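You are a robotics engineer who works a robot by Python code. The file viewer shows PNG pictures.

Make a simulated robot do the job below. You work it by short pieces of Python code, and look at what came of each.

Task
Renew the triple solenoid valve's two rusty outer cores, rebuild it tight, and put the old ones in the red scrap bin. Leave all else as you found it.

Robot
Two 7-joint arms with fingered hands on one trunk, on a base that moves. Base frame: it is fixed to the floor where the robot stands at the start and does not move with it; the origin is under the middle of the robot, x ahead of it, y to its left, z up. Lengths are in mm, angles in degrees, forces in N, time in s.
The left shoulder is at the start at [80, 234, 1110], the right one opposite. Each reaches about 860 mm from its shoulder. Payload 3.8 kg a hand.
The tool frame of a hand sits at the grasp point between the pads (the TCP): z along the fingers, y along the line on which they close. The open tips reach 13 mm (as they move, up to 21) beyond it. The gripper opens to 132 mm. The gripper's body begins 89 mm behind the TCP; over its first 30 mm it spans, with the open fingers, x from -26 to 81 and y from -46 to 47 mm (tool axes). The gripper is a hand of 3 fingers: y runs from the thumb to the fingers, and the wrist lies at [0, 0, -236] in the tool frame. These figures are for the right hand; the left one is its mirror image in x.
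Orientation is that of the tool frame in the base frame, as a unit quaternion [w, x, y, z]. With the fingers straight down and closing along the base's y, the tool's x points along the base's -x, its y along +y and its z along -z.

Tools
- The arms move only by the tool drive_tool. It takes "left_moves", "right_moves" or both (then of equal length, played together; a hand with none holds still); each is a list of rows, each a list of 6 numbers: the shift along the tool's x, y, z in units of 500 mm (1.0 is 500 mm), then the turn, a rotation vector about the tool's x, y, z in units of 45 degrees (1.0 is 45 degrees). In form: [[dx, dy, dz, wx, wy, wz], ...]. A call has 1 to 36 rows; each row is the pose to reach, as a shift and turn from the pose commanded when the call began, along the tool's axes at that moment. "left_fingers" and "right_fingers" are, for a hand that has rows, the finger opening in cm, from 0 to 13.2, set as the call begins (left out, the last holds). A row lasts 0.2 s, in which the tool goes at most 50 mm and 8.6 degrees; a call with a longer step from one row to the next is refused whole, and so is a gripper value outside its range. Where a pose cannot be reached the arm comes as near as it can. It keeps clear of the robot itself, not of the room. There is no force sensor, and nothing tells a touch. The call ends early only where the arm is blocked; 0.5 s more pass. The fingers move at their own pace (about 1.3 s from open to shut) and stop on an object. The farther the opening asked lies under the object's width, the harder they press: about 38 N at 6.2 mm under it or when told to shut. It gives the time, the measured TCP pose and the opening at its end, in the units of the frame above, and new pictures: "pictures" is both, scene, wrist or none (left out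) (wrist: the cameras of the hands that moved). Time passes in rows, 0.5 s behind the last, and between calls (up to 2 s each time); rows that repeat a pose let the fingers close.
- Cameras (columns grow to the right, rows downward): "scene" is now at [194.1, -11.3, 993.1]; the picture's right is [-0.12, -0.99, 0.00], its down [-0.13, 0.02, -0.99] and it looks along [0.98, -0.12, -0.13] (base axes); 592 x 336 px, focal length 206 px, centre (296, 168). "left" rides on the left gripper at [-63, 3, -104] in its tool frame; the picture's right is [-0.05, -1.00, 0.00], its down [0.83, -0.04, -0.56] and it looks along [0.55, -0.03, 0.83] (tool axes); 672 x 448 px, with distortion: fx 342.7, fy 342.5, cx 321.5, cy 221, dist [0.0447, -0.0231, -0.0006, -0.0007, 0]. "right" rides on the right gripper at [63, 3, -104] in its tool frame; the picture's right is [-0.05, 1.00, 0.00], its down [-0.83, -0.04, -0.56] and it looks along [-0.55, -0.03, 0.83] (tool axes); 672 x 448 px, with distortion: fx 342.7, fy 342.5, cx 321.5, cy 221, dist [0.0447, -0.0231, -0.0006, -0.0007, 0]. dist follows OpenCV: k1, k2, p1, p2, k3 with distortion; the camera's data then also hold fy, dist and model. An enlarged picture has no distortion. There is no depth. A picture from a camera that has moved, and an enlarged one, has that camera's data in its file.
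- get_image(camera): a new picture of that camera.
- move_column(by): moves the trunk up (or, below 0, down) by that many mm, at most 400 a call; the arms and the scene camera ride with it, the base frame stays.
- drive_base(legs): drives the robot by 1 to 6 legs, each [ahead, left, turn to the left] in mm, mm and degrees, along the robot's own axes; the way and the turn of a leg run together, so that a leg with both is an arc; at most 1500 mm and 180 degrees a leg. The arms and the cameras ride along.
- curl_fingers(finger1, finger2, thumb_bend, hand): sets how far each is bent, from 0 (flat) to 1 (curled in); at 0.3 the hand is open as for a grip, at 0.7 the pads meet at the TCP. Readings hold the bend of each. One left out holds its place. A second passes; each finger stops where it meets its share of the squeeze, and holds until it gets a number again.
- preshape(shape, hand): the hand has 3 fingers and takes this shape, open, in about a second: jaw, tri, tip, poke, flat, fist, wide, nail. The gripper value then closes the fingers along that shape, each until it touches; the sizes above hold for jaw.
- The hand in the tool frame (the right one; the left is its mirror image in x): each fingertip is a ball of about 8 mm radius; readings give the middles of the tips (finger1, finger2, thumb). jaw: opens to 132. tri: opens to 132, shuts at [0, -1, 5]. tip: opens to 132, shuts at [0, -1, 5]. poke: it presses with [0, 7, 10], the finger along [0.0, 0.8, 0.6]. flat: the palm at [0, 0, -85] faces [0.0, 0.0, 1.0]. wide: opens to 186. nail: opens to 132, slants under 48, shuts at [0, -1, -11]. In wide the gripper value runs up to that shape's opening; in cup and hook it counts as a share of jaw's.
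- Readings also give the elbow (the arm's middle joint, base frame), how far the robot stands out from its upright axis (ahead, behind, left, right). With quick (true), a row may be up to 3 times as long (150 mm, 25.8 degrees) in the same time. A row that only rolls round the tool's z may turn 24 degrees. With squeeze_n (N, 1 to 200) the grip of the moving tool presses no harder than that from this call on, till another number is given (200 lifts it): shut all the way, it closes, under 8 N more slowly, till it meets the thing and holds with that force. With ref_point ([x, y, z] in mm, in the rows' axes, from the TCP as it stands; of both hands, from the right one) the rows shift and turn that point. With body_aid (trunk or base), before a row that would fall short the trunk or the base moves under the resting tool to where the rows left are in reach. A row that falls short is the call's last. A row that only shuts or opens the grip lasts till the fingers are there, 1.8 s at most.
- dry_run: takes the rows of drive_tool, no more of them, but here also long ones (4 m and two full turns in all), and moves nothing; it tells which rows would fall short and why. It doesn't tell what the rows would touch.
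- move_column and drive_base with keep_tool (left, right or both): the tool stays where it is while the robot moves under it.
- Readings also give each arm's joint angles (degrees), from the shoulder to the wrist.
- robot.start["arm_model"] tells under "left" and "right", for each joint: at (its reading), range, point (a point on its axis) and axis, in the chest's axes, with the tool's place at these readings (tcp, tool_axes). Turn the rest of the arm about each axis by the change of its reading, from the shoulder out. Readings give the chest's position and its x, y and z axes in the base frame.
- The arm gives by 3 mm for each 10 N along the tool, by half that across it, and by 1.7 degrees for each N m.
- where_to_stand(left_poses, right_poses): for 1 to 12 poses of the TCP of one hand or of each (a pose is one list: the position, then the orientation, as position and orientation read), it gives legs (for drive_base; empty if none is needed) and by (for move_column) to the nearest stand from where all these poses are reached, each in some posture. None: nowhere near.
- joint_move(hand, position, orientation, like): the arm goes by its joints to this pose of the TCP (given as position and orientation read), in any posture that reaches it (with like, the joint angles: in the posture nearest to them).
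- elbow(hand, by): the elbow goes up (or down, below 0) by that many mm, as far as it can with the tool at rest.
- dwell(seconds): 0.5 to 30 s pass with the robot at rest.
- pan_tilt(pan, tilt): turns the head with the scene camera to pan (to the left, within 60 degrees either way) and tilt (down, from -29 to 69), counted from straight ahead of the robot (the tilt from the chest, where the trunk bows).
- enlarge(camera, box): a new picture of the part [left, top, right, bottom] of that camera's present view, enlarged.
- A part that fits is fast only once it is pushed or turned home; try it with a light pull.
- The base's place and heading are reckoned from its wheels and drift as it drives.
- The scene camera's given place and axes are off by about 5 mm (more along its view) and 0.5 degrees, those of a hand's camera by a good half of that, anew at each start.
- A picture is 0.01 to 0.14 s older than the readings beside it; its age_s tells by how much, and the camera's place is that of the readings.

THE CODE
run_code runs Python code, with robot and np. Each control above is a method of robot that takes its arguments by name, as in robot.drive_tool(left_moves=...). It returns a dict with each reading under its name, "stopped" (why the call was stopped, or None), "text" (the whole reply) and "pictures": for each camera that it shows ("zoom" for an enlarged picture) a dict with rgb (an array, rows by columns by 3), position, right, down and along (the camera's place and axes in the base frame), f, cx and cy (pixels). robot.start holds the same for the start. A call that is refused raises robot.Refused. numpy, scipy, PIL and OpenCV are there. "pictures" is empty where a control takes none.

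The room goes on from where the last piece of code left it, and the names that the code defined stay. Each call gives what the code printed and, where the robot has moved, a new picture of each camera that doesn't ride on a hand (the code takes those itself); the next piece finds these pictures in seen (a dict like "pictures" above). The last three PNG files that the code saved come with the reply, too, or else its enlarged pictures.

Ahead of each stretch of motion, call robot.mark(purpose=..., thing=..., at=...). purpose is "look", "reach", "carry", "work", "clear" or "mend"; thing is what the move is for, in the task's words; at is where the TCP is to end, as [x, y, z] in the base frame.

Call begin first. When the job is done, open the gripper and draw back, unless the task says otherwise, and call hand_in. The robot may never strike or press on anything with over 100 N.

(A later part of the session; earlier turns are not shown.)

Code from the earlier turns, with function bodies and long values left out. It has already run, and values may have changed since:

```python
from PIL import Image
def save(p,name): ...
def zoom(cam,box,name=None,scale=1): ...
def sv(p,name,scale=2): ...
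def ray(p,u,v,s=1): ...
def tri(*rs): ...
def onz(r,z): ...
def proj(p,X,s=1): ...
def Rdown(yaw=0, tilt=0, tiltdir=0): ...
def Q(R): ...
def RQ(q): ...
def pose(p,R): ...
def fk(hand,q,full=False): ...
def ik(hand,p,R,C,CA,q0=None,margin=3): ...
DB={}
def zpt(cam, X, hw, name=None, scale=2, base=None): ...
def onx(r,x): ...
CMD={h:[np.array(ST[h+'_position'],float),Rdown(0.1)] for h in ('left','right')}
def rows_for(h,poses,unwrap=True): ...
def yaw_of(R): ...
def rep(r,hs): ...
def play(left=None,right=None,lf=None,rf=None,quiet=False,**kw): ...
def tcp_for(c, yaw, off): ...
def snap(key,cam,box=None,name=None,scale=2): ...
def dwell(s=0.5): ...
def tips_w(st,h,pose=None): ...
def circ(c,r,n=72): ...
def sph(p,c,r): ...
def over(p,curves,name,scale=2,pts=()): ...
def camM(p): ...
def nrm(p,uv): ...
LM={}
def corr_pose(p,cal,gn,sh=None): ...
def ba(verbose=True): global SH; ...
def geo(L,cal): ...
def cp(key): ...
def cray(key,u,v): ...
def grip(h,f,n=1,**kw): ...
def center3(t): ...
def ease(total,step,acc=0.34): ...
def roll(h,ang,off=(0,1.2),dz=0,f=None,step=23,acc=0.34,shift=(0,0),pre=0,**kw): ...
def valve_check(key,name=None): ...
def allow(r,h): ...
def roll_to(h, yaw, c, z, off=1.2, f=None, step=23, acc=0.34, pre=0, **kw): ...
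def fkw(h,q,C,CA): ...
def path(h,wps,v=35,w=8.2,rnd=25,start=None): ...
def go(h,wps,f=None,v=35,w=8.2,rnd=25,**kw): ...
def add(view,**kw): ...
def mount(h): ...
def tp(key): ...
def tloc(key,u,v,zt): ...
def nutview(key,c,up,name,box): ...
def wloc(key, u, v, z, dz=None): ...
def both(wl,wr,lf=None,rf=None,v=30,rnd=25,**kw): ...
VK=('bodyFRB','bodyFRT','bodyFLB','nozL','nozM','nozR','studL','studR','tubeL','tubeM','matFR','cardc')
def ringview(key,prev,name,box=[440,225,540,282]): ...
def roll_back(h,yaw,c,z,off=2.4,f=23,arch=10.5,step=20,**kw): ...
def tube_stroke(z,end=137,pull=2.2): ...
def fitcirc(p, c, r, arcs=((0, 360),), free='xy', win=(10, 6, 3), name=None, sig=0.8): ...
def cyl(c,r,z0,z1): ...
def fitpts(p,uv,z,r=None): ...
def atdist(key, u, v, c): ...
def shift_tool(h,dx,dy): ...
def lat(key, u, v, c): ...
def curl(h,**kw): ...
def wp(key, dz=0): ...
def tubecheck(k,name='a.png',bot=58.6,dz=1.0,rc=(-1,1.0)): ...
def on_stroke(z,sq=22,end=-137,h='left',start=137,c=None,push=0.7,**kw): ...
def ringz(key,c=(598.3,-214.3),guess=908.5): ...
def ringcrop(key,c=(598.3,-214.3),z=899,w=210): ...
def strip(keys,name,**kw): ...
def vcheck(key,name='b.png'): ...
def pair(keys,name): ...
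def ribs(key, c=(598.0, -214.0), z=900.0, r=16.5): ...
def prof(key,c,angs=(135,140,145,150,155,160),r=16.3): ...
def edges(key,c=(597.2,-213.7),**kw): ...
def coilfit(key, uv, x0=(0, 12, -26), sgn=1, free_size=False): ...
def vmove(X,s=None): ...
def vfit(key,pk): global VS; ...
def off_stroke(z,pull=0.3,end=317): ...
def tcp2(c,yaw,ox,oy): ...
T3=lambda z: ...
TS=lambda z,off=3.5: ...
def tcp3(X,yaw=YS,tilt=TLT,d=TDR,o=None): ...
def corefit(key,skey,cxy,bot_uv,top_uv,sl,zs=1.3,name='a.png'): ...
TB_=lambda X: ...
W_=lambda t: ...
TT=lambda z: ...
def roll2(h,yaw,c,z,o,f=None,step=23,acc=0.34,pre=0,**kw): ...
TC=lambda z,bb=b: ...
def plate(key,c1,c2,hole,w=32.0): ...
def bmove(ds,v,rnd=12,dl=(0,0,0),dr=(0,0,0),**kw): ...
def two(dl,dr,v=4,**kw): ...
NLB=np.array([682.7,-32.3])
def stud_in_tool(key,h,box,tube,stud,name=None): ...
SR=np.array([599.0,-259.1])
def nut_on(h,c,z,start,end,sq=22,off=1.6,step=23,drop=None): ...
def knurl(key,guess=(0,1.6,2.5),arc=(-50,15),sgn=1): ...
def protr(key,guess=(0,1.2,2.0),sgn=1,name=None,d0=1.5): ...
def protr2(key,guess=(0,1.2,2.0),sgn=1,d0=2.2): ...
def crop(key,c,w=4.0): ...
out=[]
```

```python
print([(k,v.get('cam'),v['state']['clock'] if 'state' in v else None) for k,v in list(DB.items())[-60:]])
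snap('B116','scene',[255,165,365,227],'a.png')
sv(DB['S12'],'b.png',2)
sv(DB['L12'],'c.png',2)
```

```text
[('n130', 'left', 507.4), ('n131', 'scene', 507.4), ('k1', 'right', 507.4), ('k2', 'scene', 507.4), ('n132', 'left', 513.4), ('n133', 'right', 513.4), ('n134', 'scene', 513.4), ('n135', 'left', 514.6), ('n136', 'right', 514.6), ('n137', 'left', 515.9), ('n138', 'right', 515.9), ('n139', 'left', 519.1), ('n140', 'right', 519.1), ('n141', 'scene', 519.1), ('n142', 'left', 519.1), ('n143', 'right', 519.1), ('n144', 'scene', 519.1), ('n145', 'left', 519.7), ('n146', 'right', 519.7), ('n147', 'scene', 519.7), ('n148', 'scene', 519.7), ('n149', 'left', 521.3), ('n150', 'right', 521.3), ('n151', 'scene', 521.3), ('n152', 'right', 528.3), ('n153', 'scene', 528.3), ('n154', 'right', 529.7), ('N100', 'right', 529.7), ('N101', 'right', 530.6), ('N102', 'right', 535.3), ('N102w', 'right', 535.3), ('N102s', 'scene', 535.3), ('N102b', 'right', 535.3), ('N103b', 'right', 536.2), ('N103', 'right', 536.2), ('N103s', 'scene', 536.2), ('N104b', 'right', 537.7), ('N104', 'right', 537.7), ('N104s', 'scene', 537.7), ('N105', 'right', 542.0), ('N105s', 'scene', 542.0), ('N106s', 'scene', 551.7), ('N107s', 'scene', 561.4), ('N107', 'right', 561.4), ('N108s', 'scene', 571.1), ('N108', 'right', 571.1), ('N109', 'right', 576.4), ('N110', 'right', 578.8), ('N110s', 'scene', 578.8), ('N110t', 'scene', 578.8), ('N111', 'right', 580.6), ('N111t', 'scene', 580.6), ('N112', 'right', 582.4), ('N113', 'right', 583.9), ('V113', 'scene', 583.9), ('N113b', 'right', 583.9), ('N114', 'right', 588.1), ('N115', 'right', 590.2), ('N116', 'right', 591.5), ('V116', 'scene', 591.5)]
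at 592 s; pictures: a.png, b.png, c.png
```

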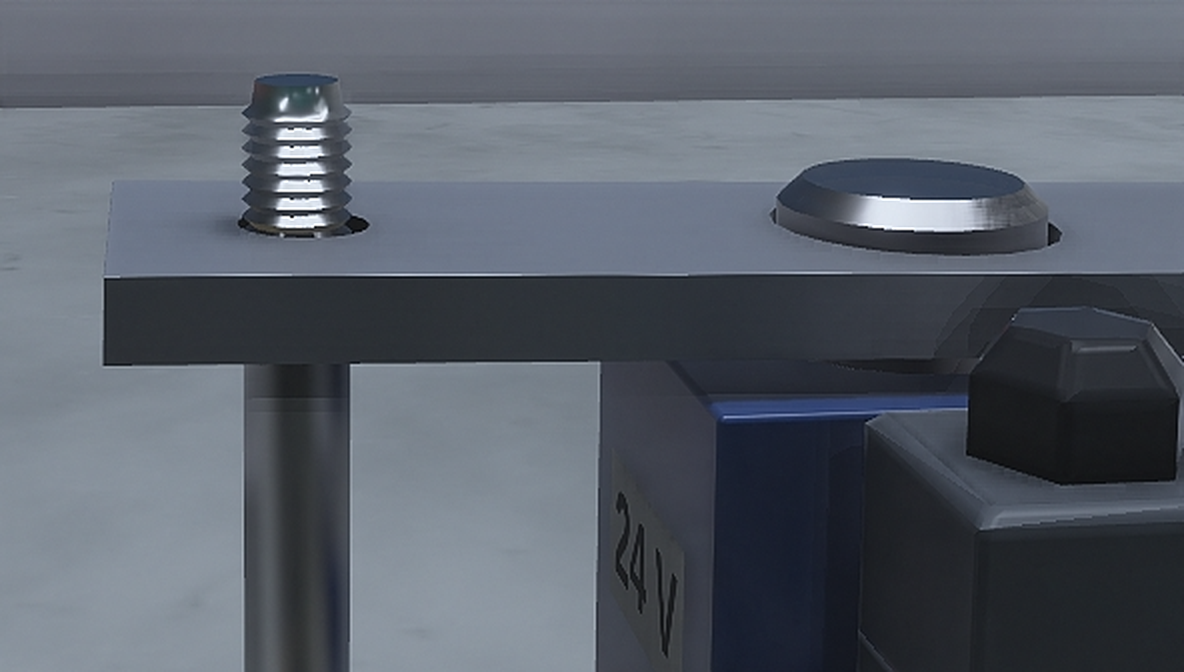

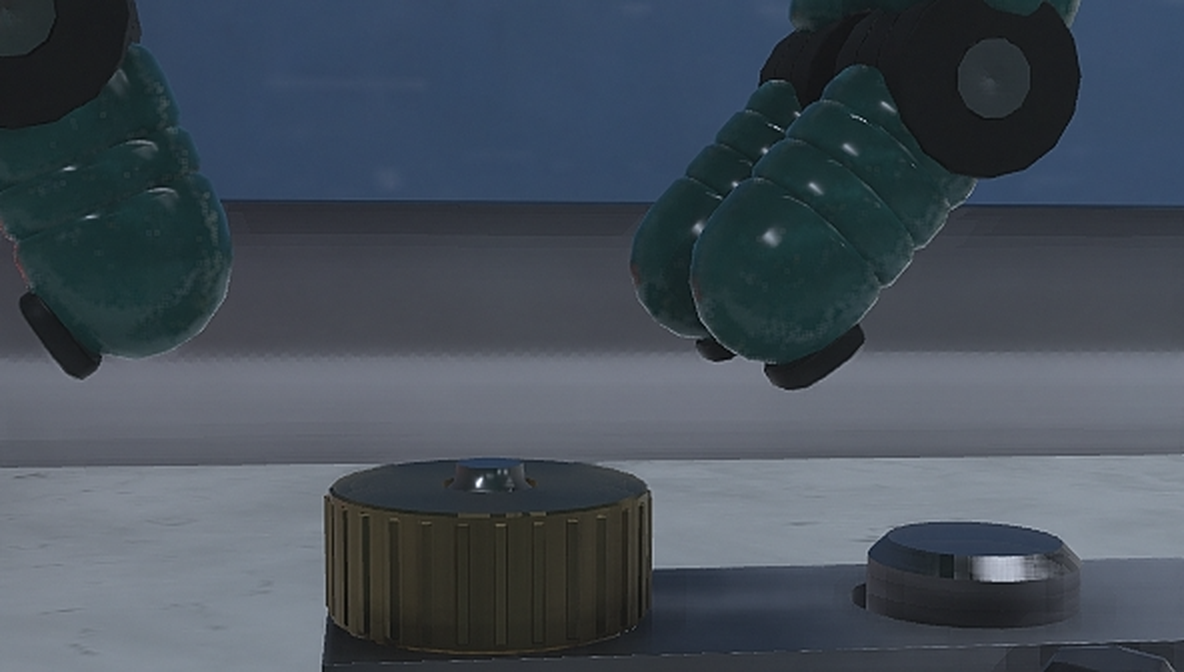

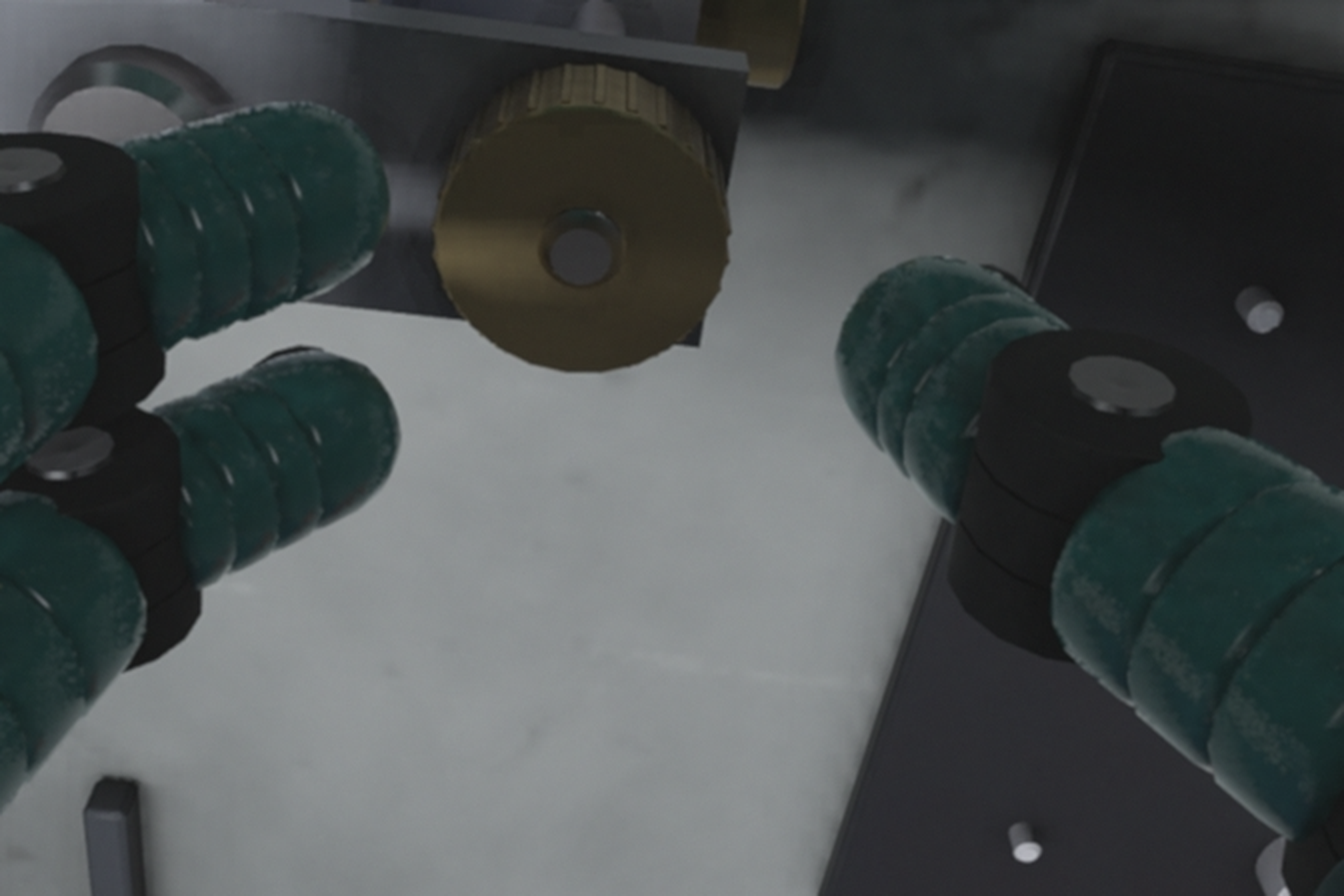

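```python
robot.mark(purpose='mend',thing='right thumb nut',at=[599.,-259.,969.])
r=roll_to('right',185,SR+[-0.3,0],968.9,off=1.4,step=16,acc=0.5)
snap('N117','right',[255,130,405,230],'b.png'); print(knurl('N117'),protr('N117',d0=2.1))
snap('B117','scene',[255,165,365,227],'a.png');
```

```text
right t 593.9 pos [ 599.7 -257.7  968. ] err [ 1.12  0.01 -0.9 ] rot err [ 0.23  0.01 -0.07] yaw 185.0 w 20.8 tips [[11.5, 15.9, 3.8], [-11.7, 17.0, 5.0], [0.3, -17.3, 2.6]] q [107.2, 88.4, -62.2, 134.3, -70.5, 92.0, -22.5]
(array([-1.27,  1.04]), np.float64(30.75), {24: 2.51, 26: 2.23, 28: 1.2, 30: 0.36}) (np.float64(2.27), np.float64(0.0), 0.29, 0.22)
at 594 s; pictures: scene, b.png, a.png
```

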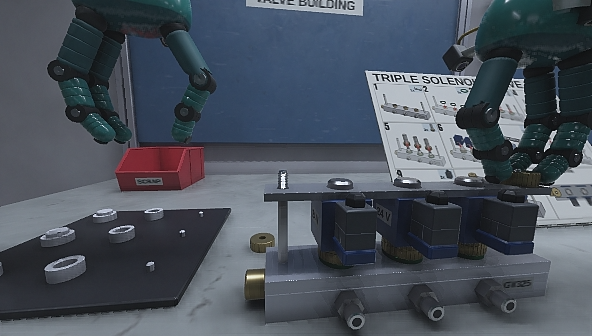

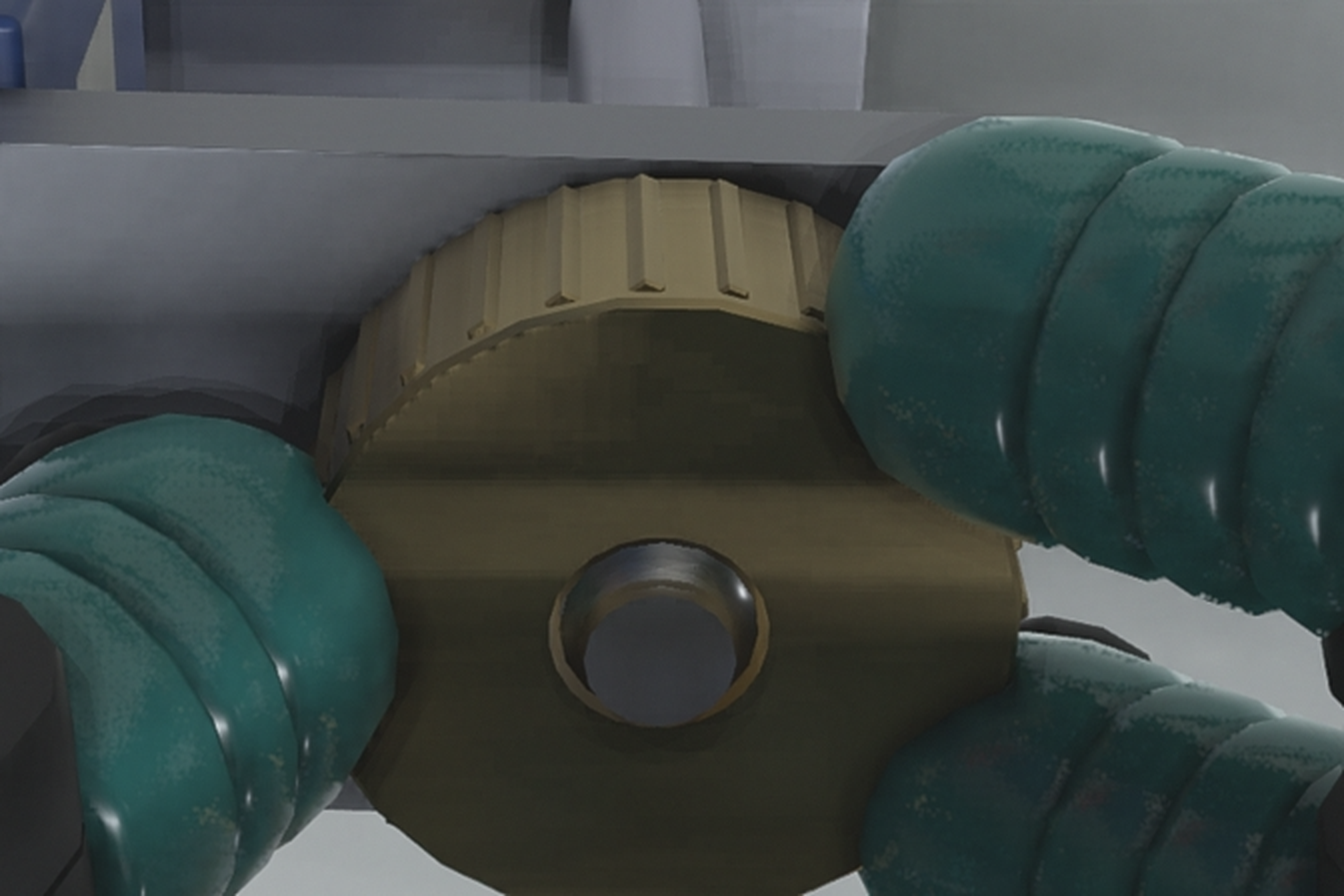

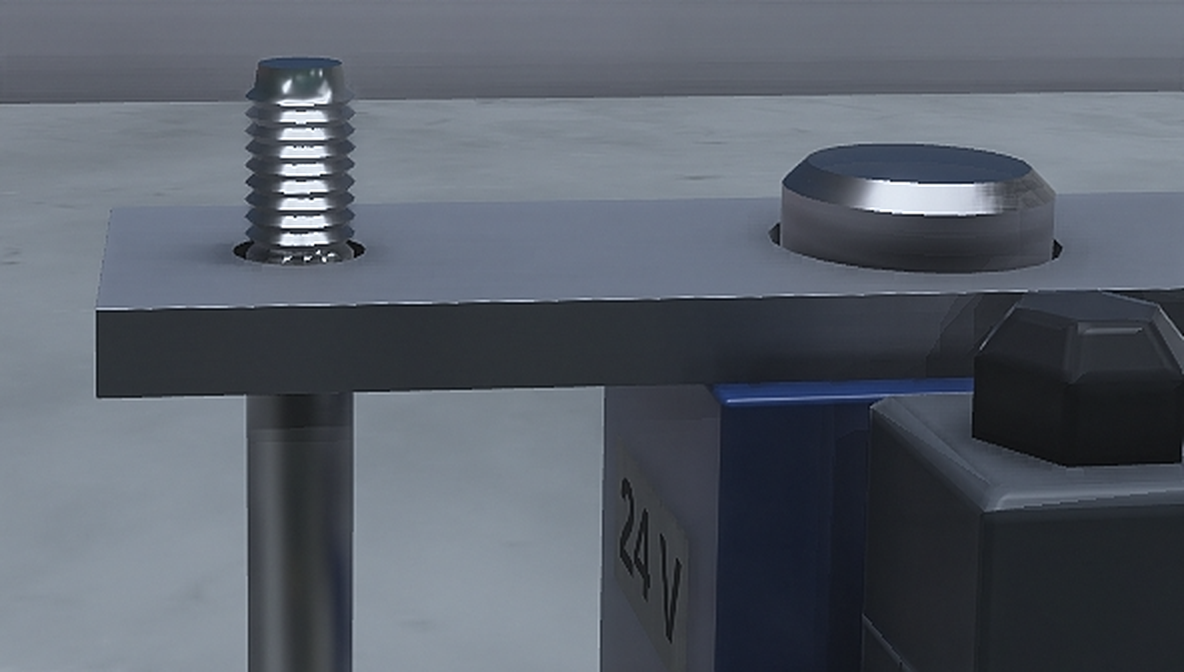

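```python
print(NLB)
e=tcp_for([NLB[0],NLB[1],893],0,1.2)
robot.mark(purpose='reach',thing='left thumb nut',at=list(map(float,e)))
PL=path('left',[([e[0],e[1]+3,965],0),(e,0)],v=[35,22],rnd=35)
pr,Rr=CMD['right']
PR=[(pr,Rr)]*3+[(pr+[0,0,z],Rr) for z in (3,8,11)]
r=play(left=PL,right=PR,rf=38)
snap('M1','left',[212,90,452,290],'a.png')
P=tp('M1'); print(fitcirc(P,[0,1.2,893-0.8-872.7],14.18,free='xyz',win=(30,14,6,3),name='a.png'))
```

```text
[682.7 -32.3]
left t 596.6 pos [682.  -30.3 891.5] err [-0.7  3.2 -1.5] rot err [ 0.23  0.   -0.11] yaw 0.0 w 44.4 tips [[-12.0, 29.9, 5.1], [11.8, 29.8, 5.0], [0.2, -31.5, 4.0]] q [115.8, 41.1, -80.2, 102.7, -83.6, 84.5, -3.6]
right t 596.6 pos [ 599.1 -258.2  979. ] err [ 0.52 -0.49 -0.9 ] rot err [ 0.11  0.12 -0.19] yaw 185.0 w 38.4 tips [[11.7, 26.7, 5.4], [-12.3, 27.6, 4.8], [-0.3, -28.4, 4.6]] q [107.6, 88.2, -62.0, 133.4, -69.5, 92.8, -22.8]
(array([-0.37, -1.75, 18.11, 14.18]), 0.24)
at 597 s; pictures: scene, a.png
```

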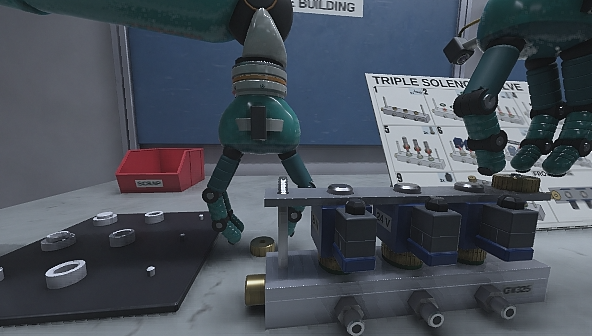

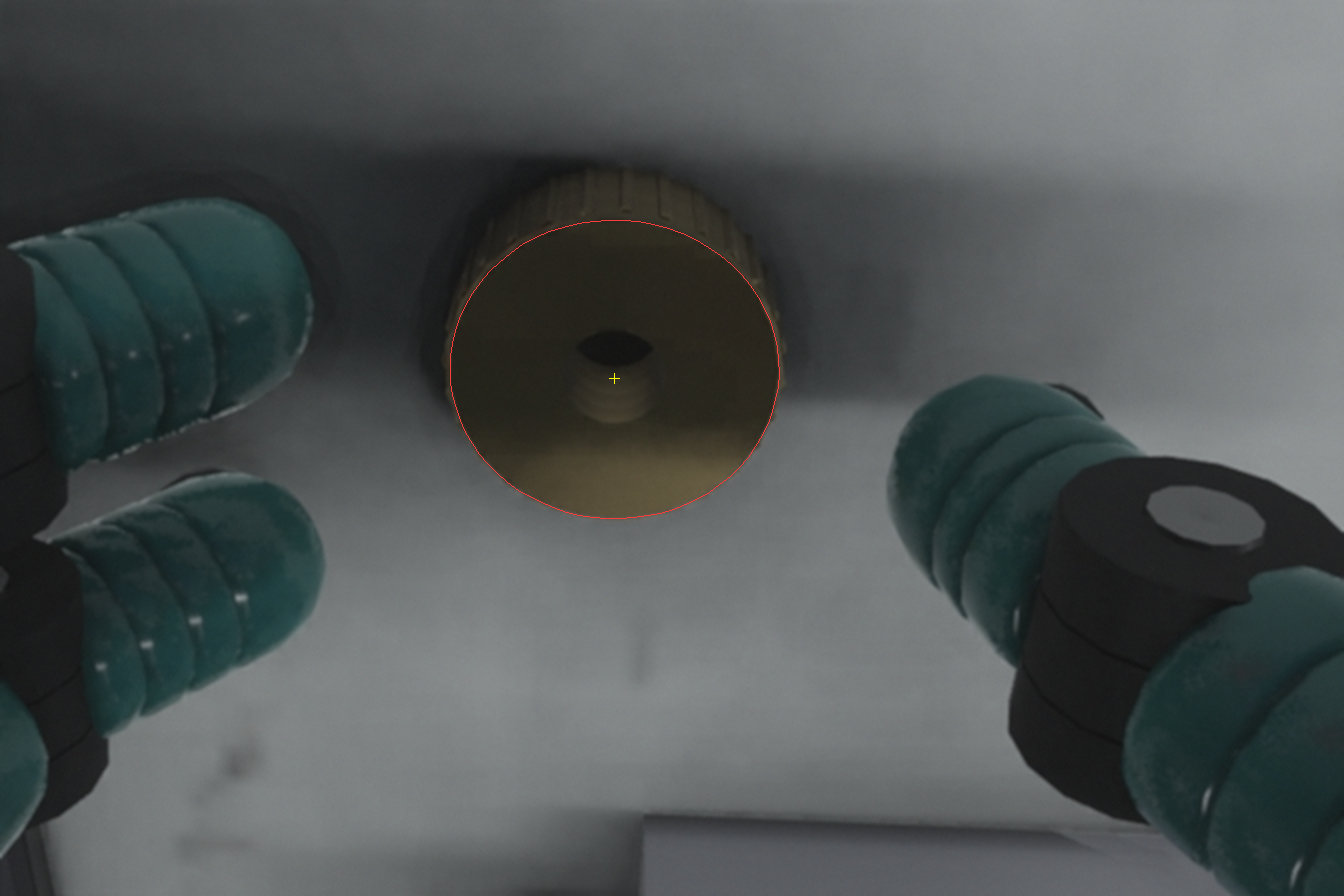

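```python
p=shift_tool('left',-0.35,-2.5); p[2]=877.2
robot.mark(purpose='reach',thing='left thumb nut',at=list(map(float,p)))
r=go('left',[(p,0)],v=7)
snap('M2','left',[212,90,452,290])
x,res=fitcirc(tp('M2'),[0,1.2,3],14.18,free='xyz',win=(30,14,6,3),name='a.png'); print(x,res)
```

```text
left t 597.9 pos [685.4 -33.6 876.2] err [ 2.35  2.4  -1.  ] rot err [ 0.23  0.   -0.11] yaw 0.0 w 44.4 tips [[-12.0, 29.9, 5.1], [11.8, 29.8, 5.0], [0.2, -31.5, 4.0]] q [114.5, 39.9, -81.2, 101.7, -85.2, 83.4, -3.7]
[ 1.79  2.23  2.81 14.18] 0.21
at 598 s; pictures: scene, a.png
```

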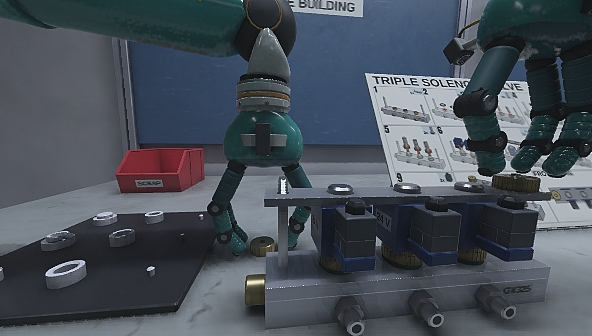

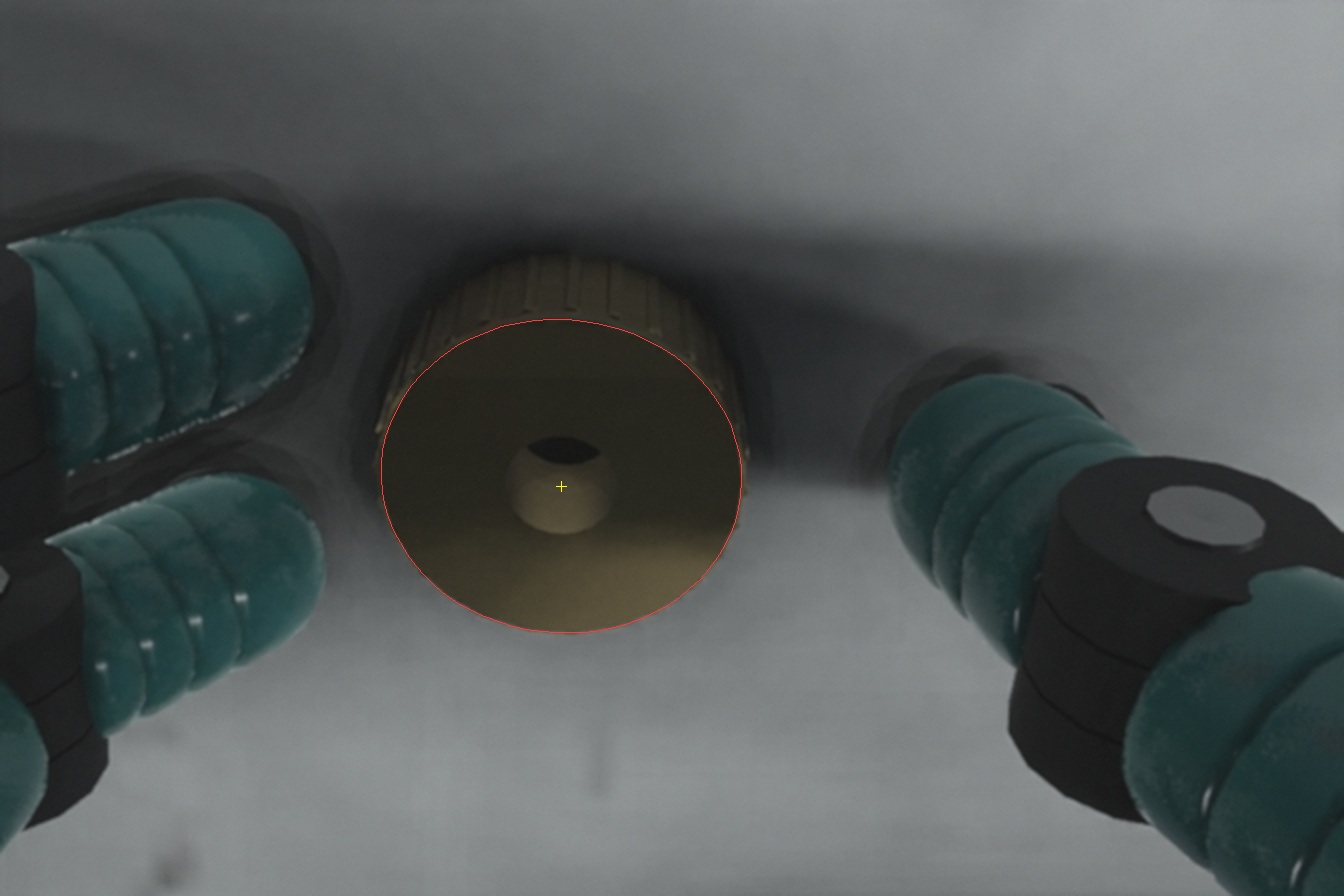

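```python
p=shift_tool('left',1.6,0.7)
r=play(left=[(p,CMD['left'][1])]*2,lf=0,squeeze_n=18)
print(center3(r['left_fingertips']))
snap('M3','left',[212,90,452,290])
x,res=fitcirc(tp('M3'),[0,1.4,2.8],4.3,free='xy',win=(14,6,3),name='a.png'); print(x,res)
vcheck('V3','b.png'); print(VK)
```

```text
left t 598.7 pos [681.6 -34.  876.9] err [ 0.15  1.3  -0.3 ] rot err [ 0.23 -0.11 -0.11] yaw 0.0 w 26.4 tips [[-12.5, 20.8, 4.9], [12.2, 21.4, 5.0], [-0.1, -23.1, 4.0]] q [114.5, 40.0, -81.1, 102.2, -85.2, 83.4, -3.3]
(array([0.34, 0.73]), np.float64(23.831070422998994))
[-0.46  2.11  2.8   4.3 ] 0.29
('bodyFRB', 'bodyFRT', 'bodyFLB', 'nozL', 'nozM', 'nozR', 'studL', 'studR', 'tubeL', 'tubeM', 'matFR', 'cardc')
at 599 s; pictures: scene, a.png, b.png
```

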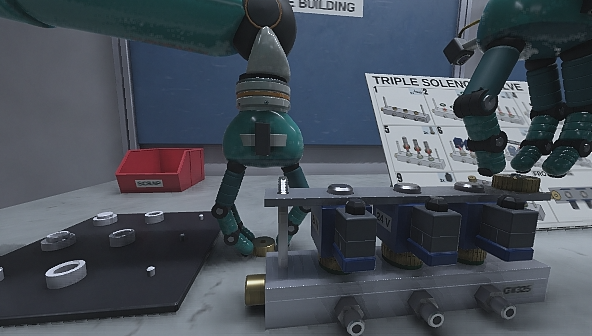

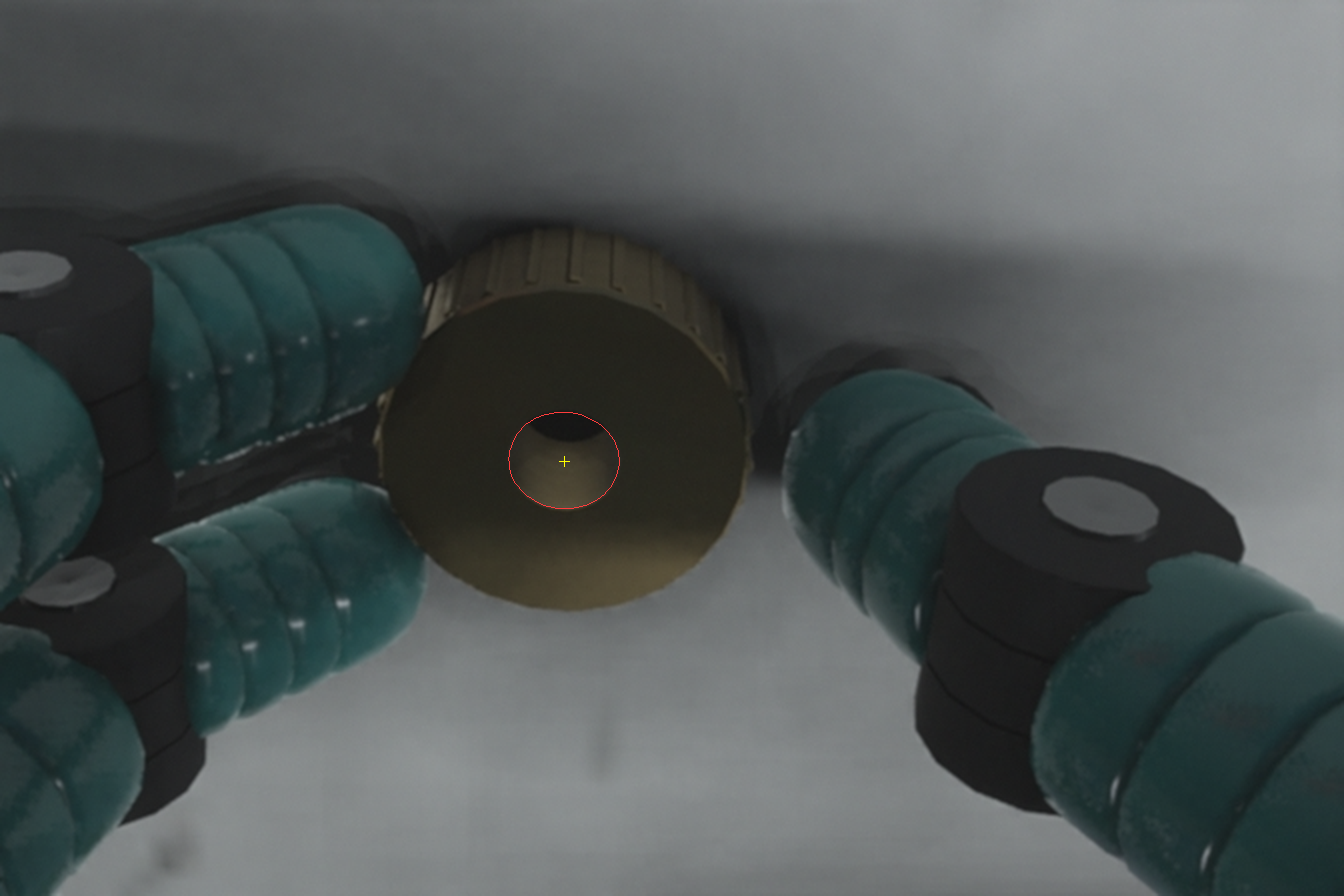

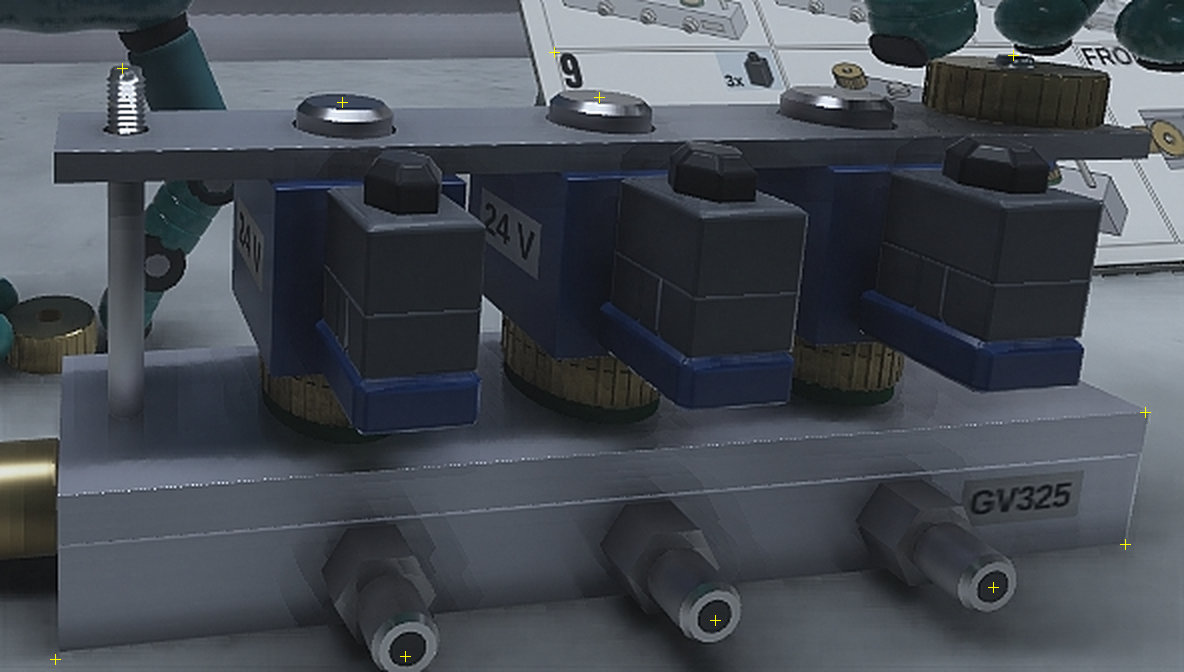

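```python
vfit('V3',dict(bodyFRB=(1127,543),bodyFRT=(1147,412),bodyFLB=(58,650),nozL=(405,648),nozM=(711,614),nozR=(989,584),studL=(126,67),studR=(1014,57),tubeL=(345,102),tubeM=(602,97)))
r=robot.get_image(camera='left'); print(r['clock'],r['left_gripper_width'],r['left_fingertips'])
snap('M3','left',[212,90,452,290],'a.png');
```

```text
valve shift [ 1.19 -0.8  -0.45] res [-1.1 -0.  -0.9 -0.4  1.4 -0.7 -1.  -0.3  2.   0.7  2.   0.4 -0.4  0.1  1.1 -1.4 -1.2 -0.8 -2.3 -0.5]
{'studR': array([ 597.7, -260.2]), 'tubeR': array([ 597.6, -214.1]), 'tubeL': array([597.8, -98.1]), 'studL': array([597.6, -52.1])}
Traceback (most recent call last):
  File "code218", line 2, in <module>
    r=robot.get_image(camera='left'); print(r['clock'],r['left_gripper_width'],r['left_fingertips'])
                                            ~^^^^^^^^^
KeyError: 'clock'
at 599 s; pictures: none, as the robot has not moved
```

```python
snap('M3','left',[212,90,452,290],'a.png');
```

```text
at 599 s; pictures: a.png
```

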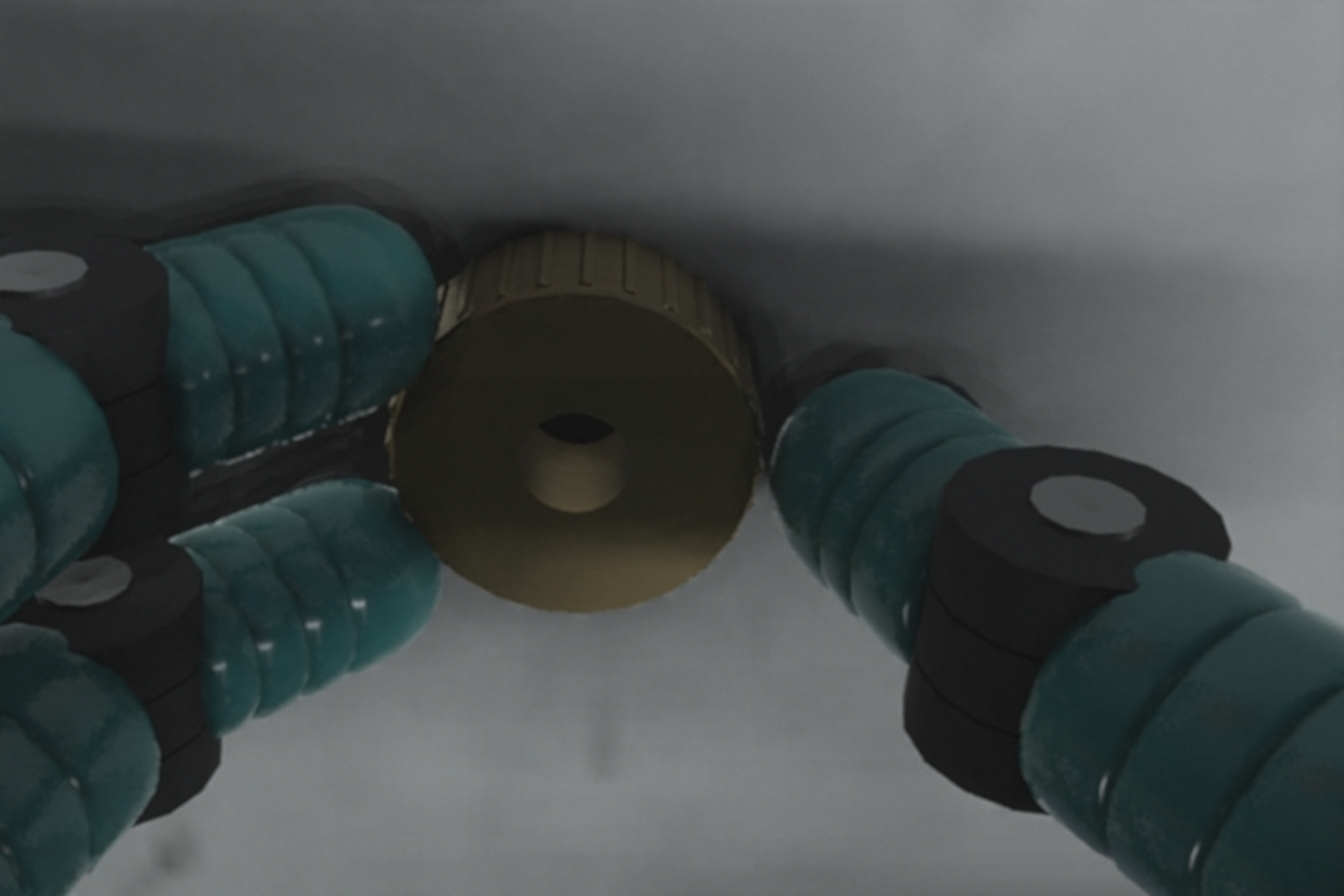

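```python
SL=np.array([598.7,-52.2])
e=tcp_for([SL[0],SL[1],987.5],155,2.0)
robot.mark(purpose='carry',thing='left thumb nut',at=list(map(float,e)))
p0=CMD['left'][0].copy()
P=[tuple(CMD['left'])]*2+path('left',[(p0+[0,0,20],2),(p0+[0,0,60],20),([674,-36,1003],70),([e[0]+4,e[1]+1,1003],145),(e,155)],v=[14,25,35,35,12],rnd=25)
print(len(P)); r=play(left=P)
snap('M4','left',[212,90,452,290],'a.png')
print('hole',fitcirc(tp('M4'),[0,2,2.8],4.3,free='xy',win=(14,6,3)))
snap('M4w','left',None,'b.png')
nutview('M4s',vmove(LM['studL']),19,'c.png',[233,138,333,195])
```

```text
24
left t 604.1 pos [598.5 -49.  987.9] err [-1.05  1.39  0.4 ] rot err [ 0.09 -0.14  0.04] yaw 155.0 w 19.5 tips [[-11.8, 17.2, 5.2], [12.3, 16.5, 4.9], [-0.3, -17.4, 4.4]] q [140.5, 43.6, -88.7, 113.0, -63.2, 77.1, 159.7]
hole (array([-0.13,  0.64,  2.8 ,  4.3 ]), 0.45)
at 604 s; pictures: scene, a.png, b.png, c.png
```

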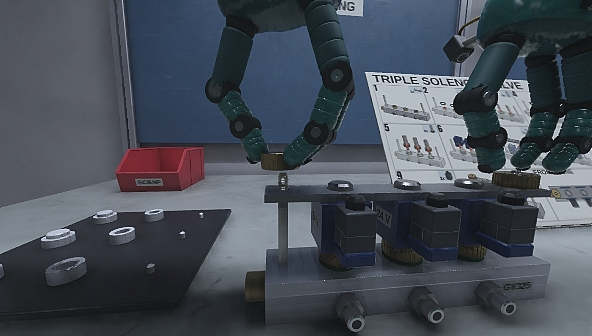

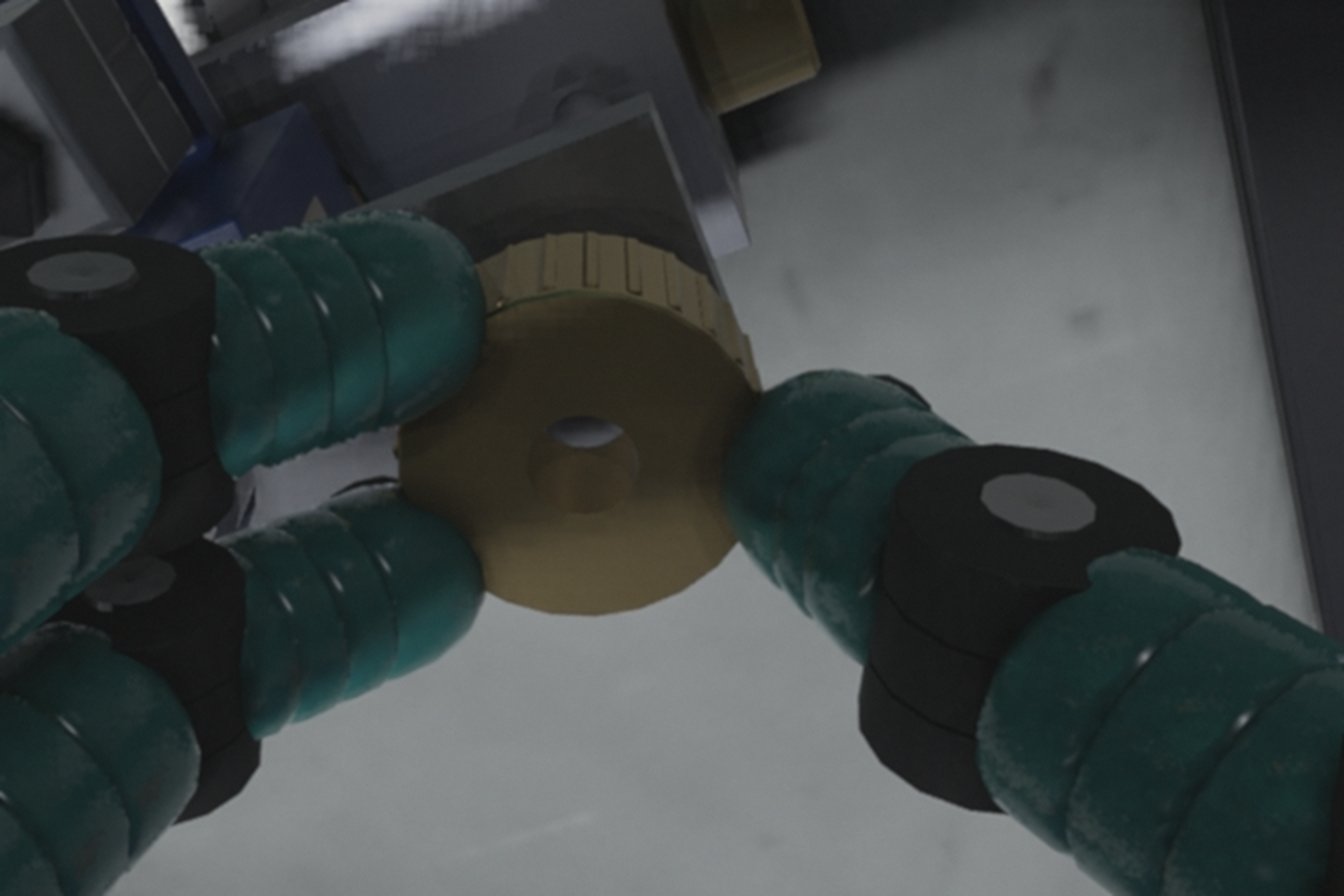

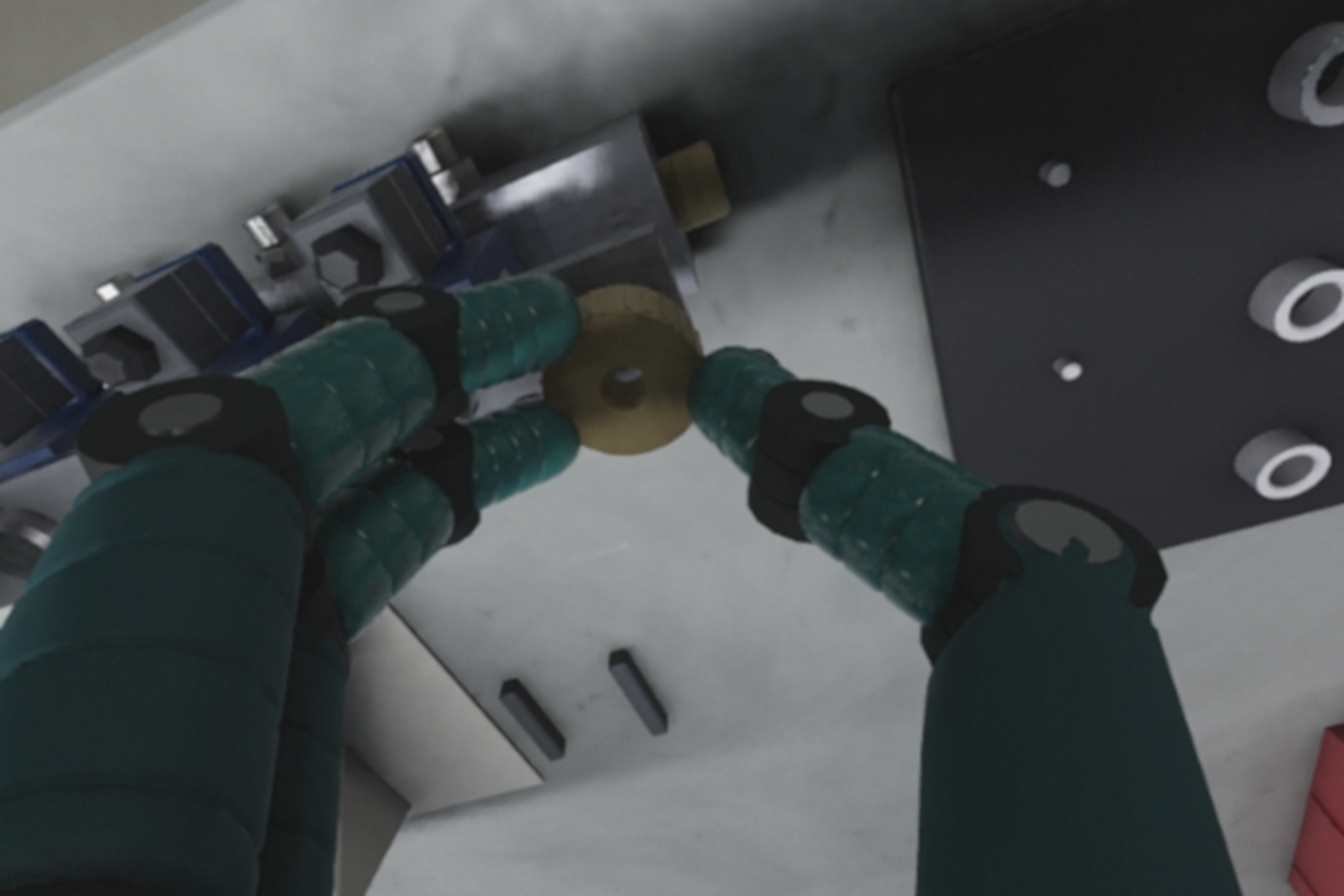

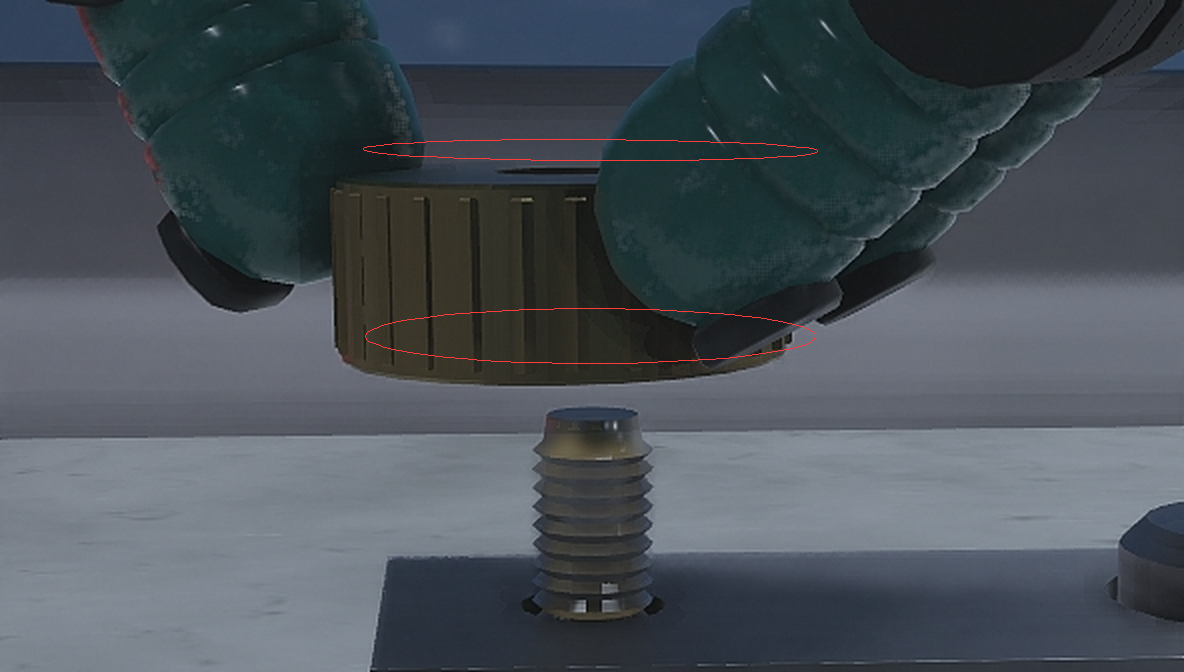

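```python
Rm=CMD['left'][1]
snap('M4b','left',[270,70,390,150],'a.png')
c=vmove(LM['studL'])[:2]
print('stud',lat('M4s',592,413,c),'nutL',lat('M4s',333,270,c),'nutR',lat('M4s',792,335,c),'hole',lat('M4s',563,171,c))
for zt in (34.0,35.0):
    cn=tloc('M4',648,113,zt); print(zt,'corner',cn,'stud',cn+Rm.inv().apply(vmove(LM['studL'])-vmove(LM['bFLT'])))
for z in (2.8,4.0): print('hole',fitcirc(tp('M4'),[0,0.6,z],4.3,free='xy',win=(14,6,3)))
print(fitcirc(tp('M4'),[0,0.6,3.5],14.18,arcs=((-35,60),(150,240)),free='xyz',win=(8,4,3),name='b.png'))
```

```text
stud (-0.0, 966.96, array([0.06, 1.  ])) nutL (16.59, 976.42, array([0.06, 1.  ])) nutR (-13.05, 972.18, array([0.06, 1.  ])) hole (1.86, 982.79, array([0.06, 1.  ]))
34.0 corner [-18.62  -3.65  34.  ] stud [ 1.59  2.32 20.04]
35.0 corner [-18.32  -3.68  35.  ] stud [ 1.89  2.29 21.04]
hole (array([-0.13,  0.64,  2.8 ,  4.3 ]), 0.44)
hole (array([0.6 , 0.67, 4.  , 4.3 ]), 0.65)
(array([-1.28,  0.63,  1.06, 14.18]), 0.22)
at 604 s; pictures: a.png, b.png
```

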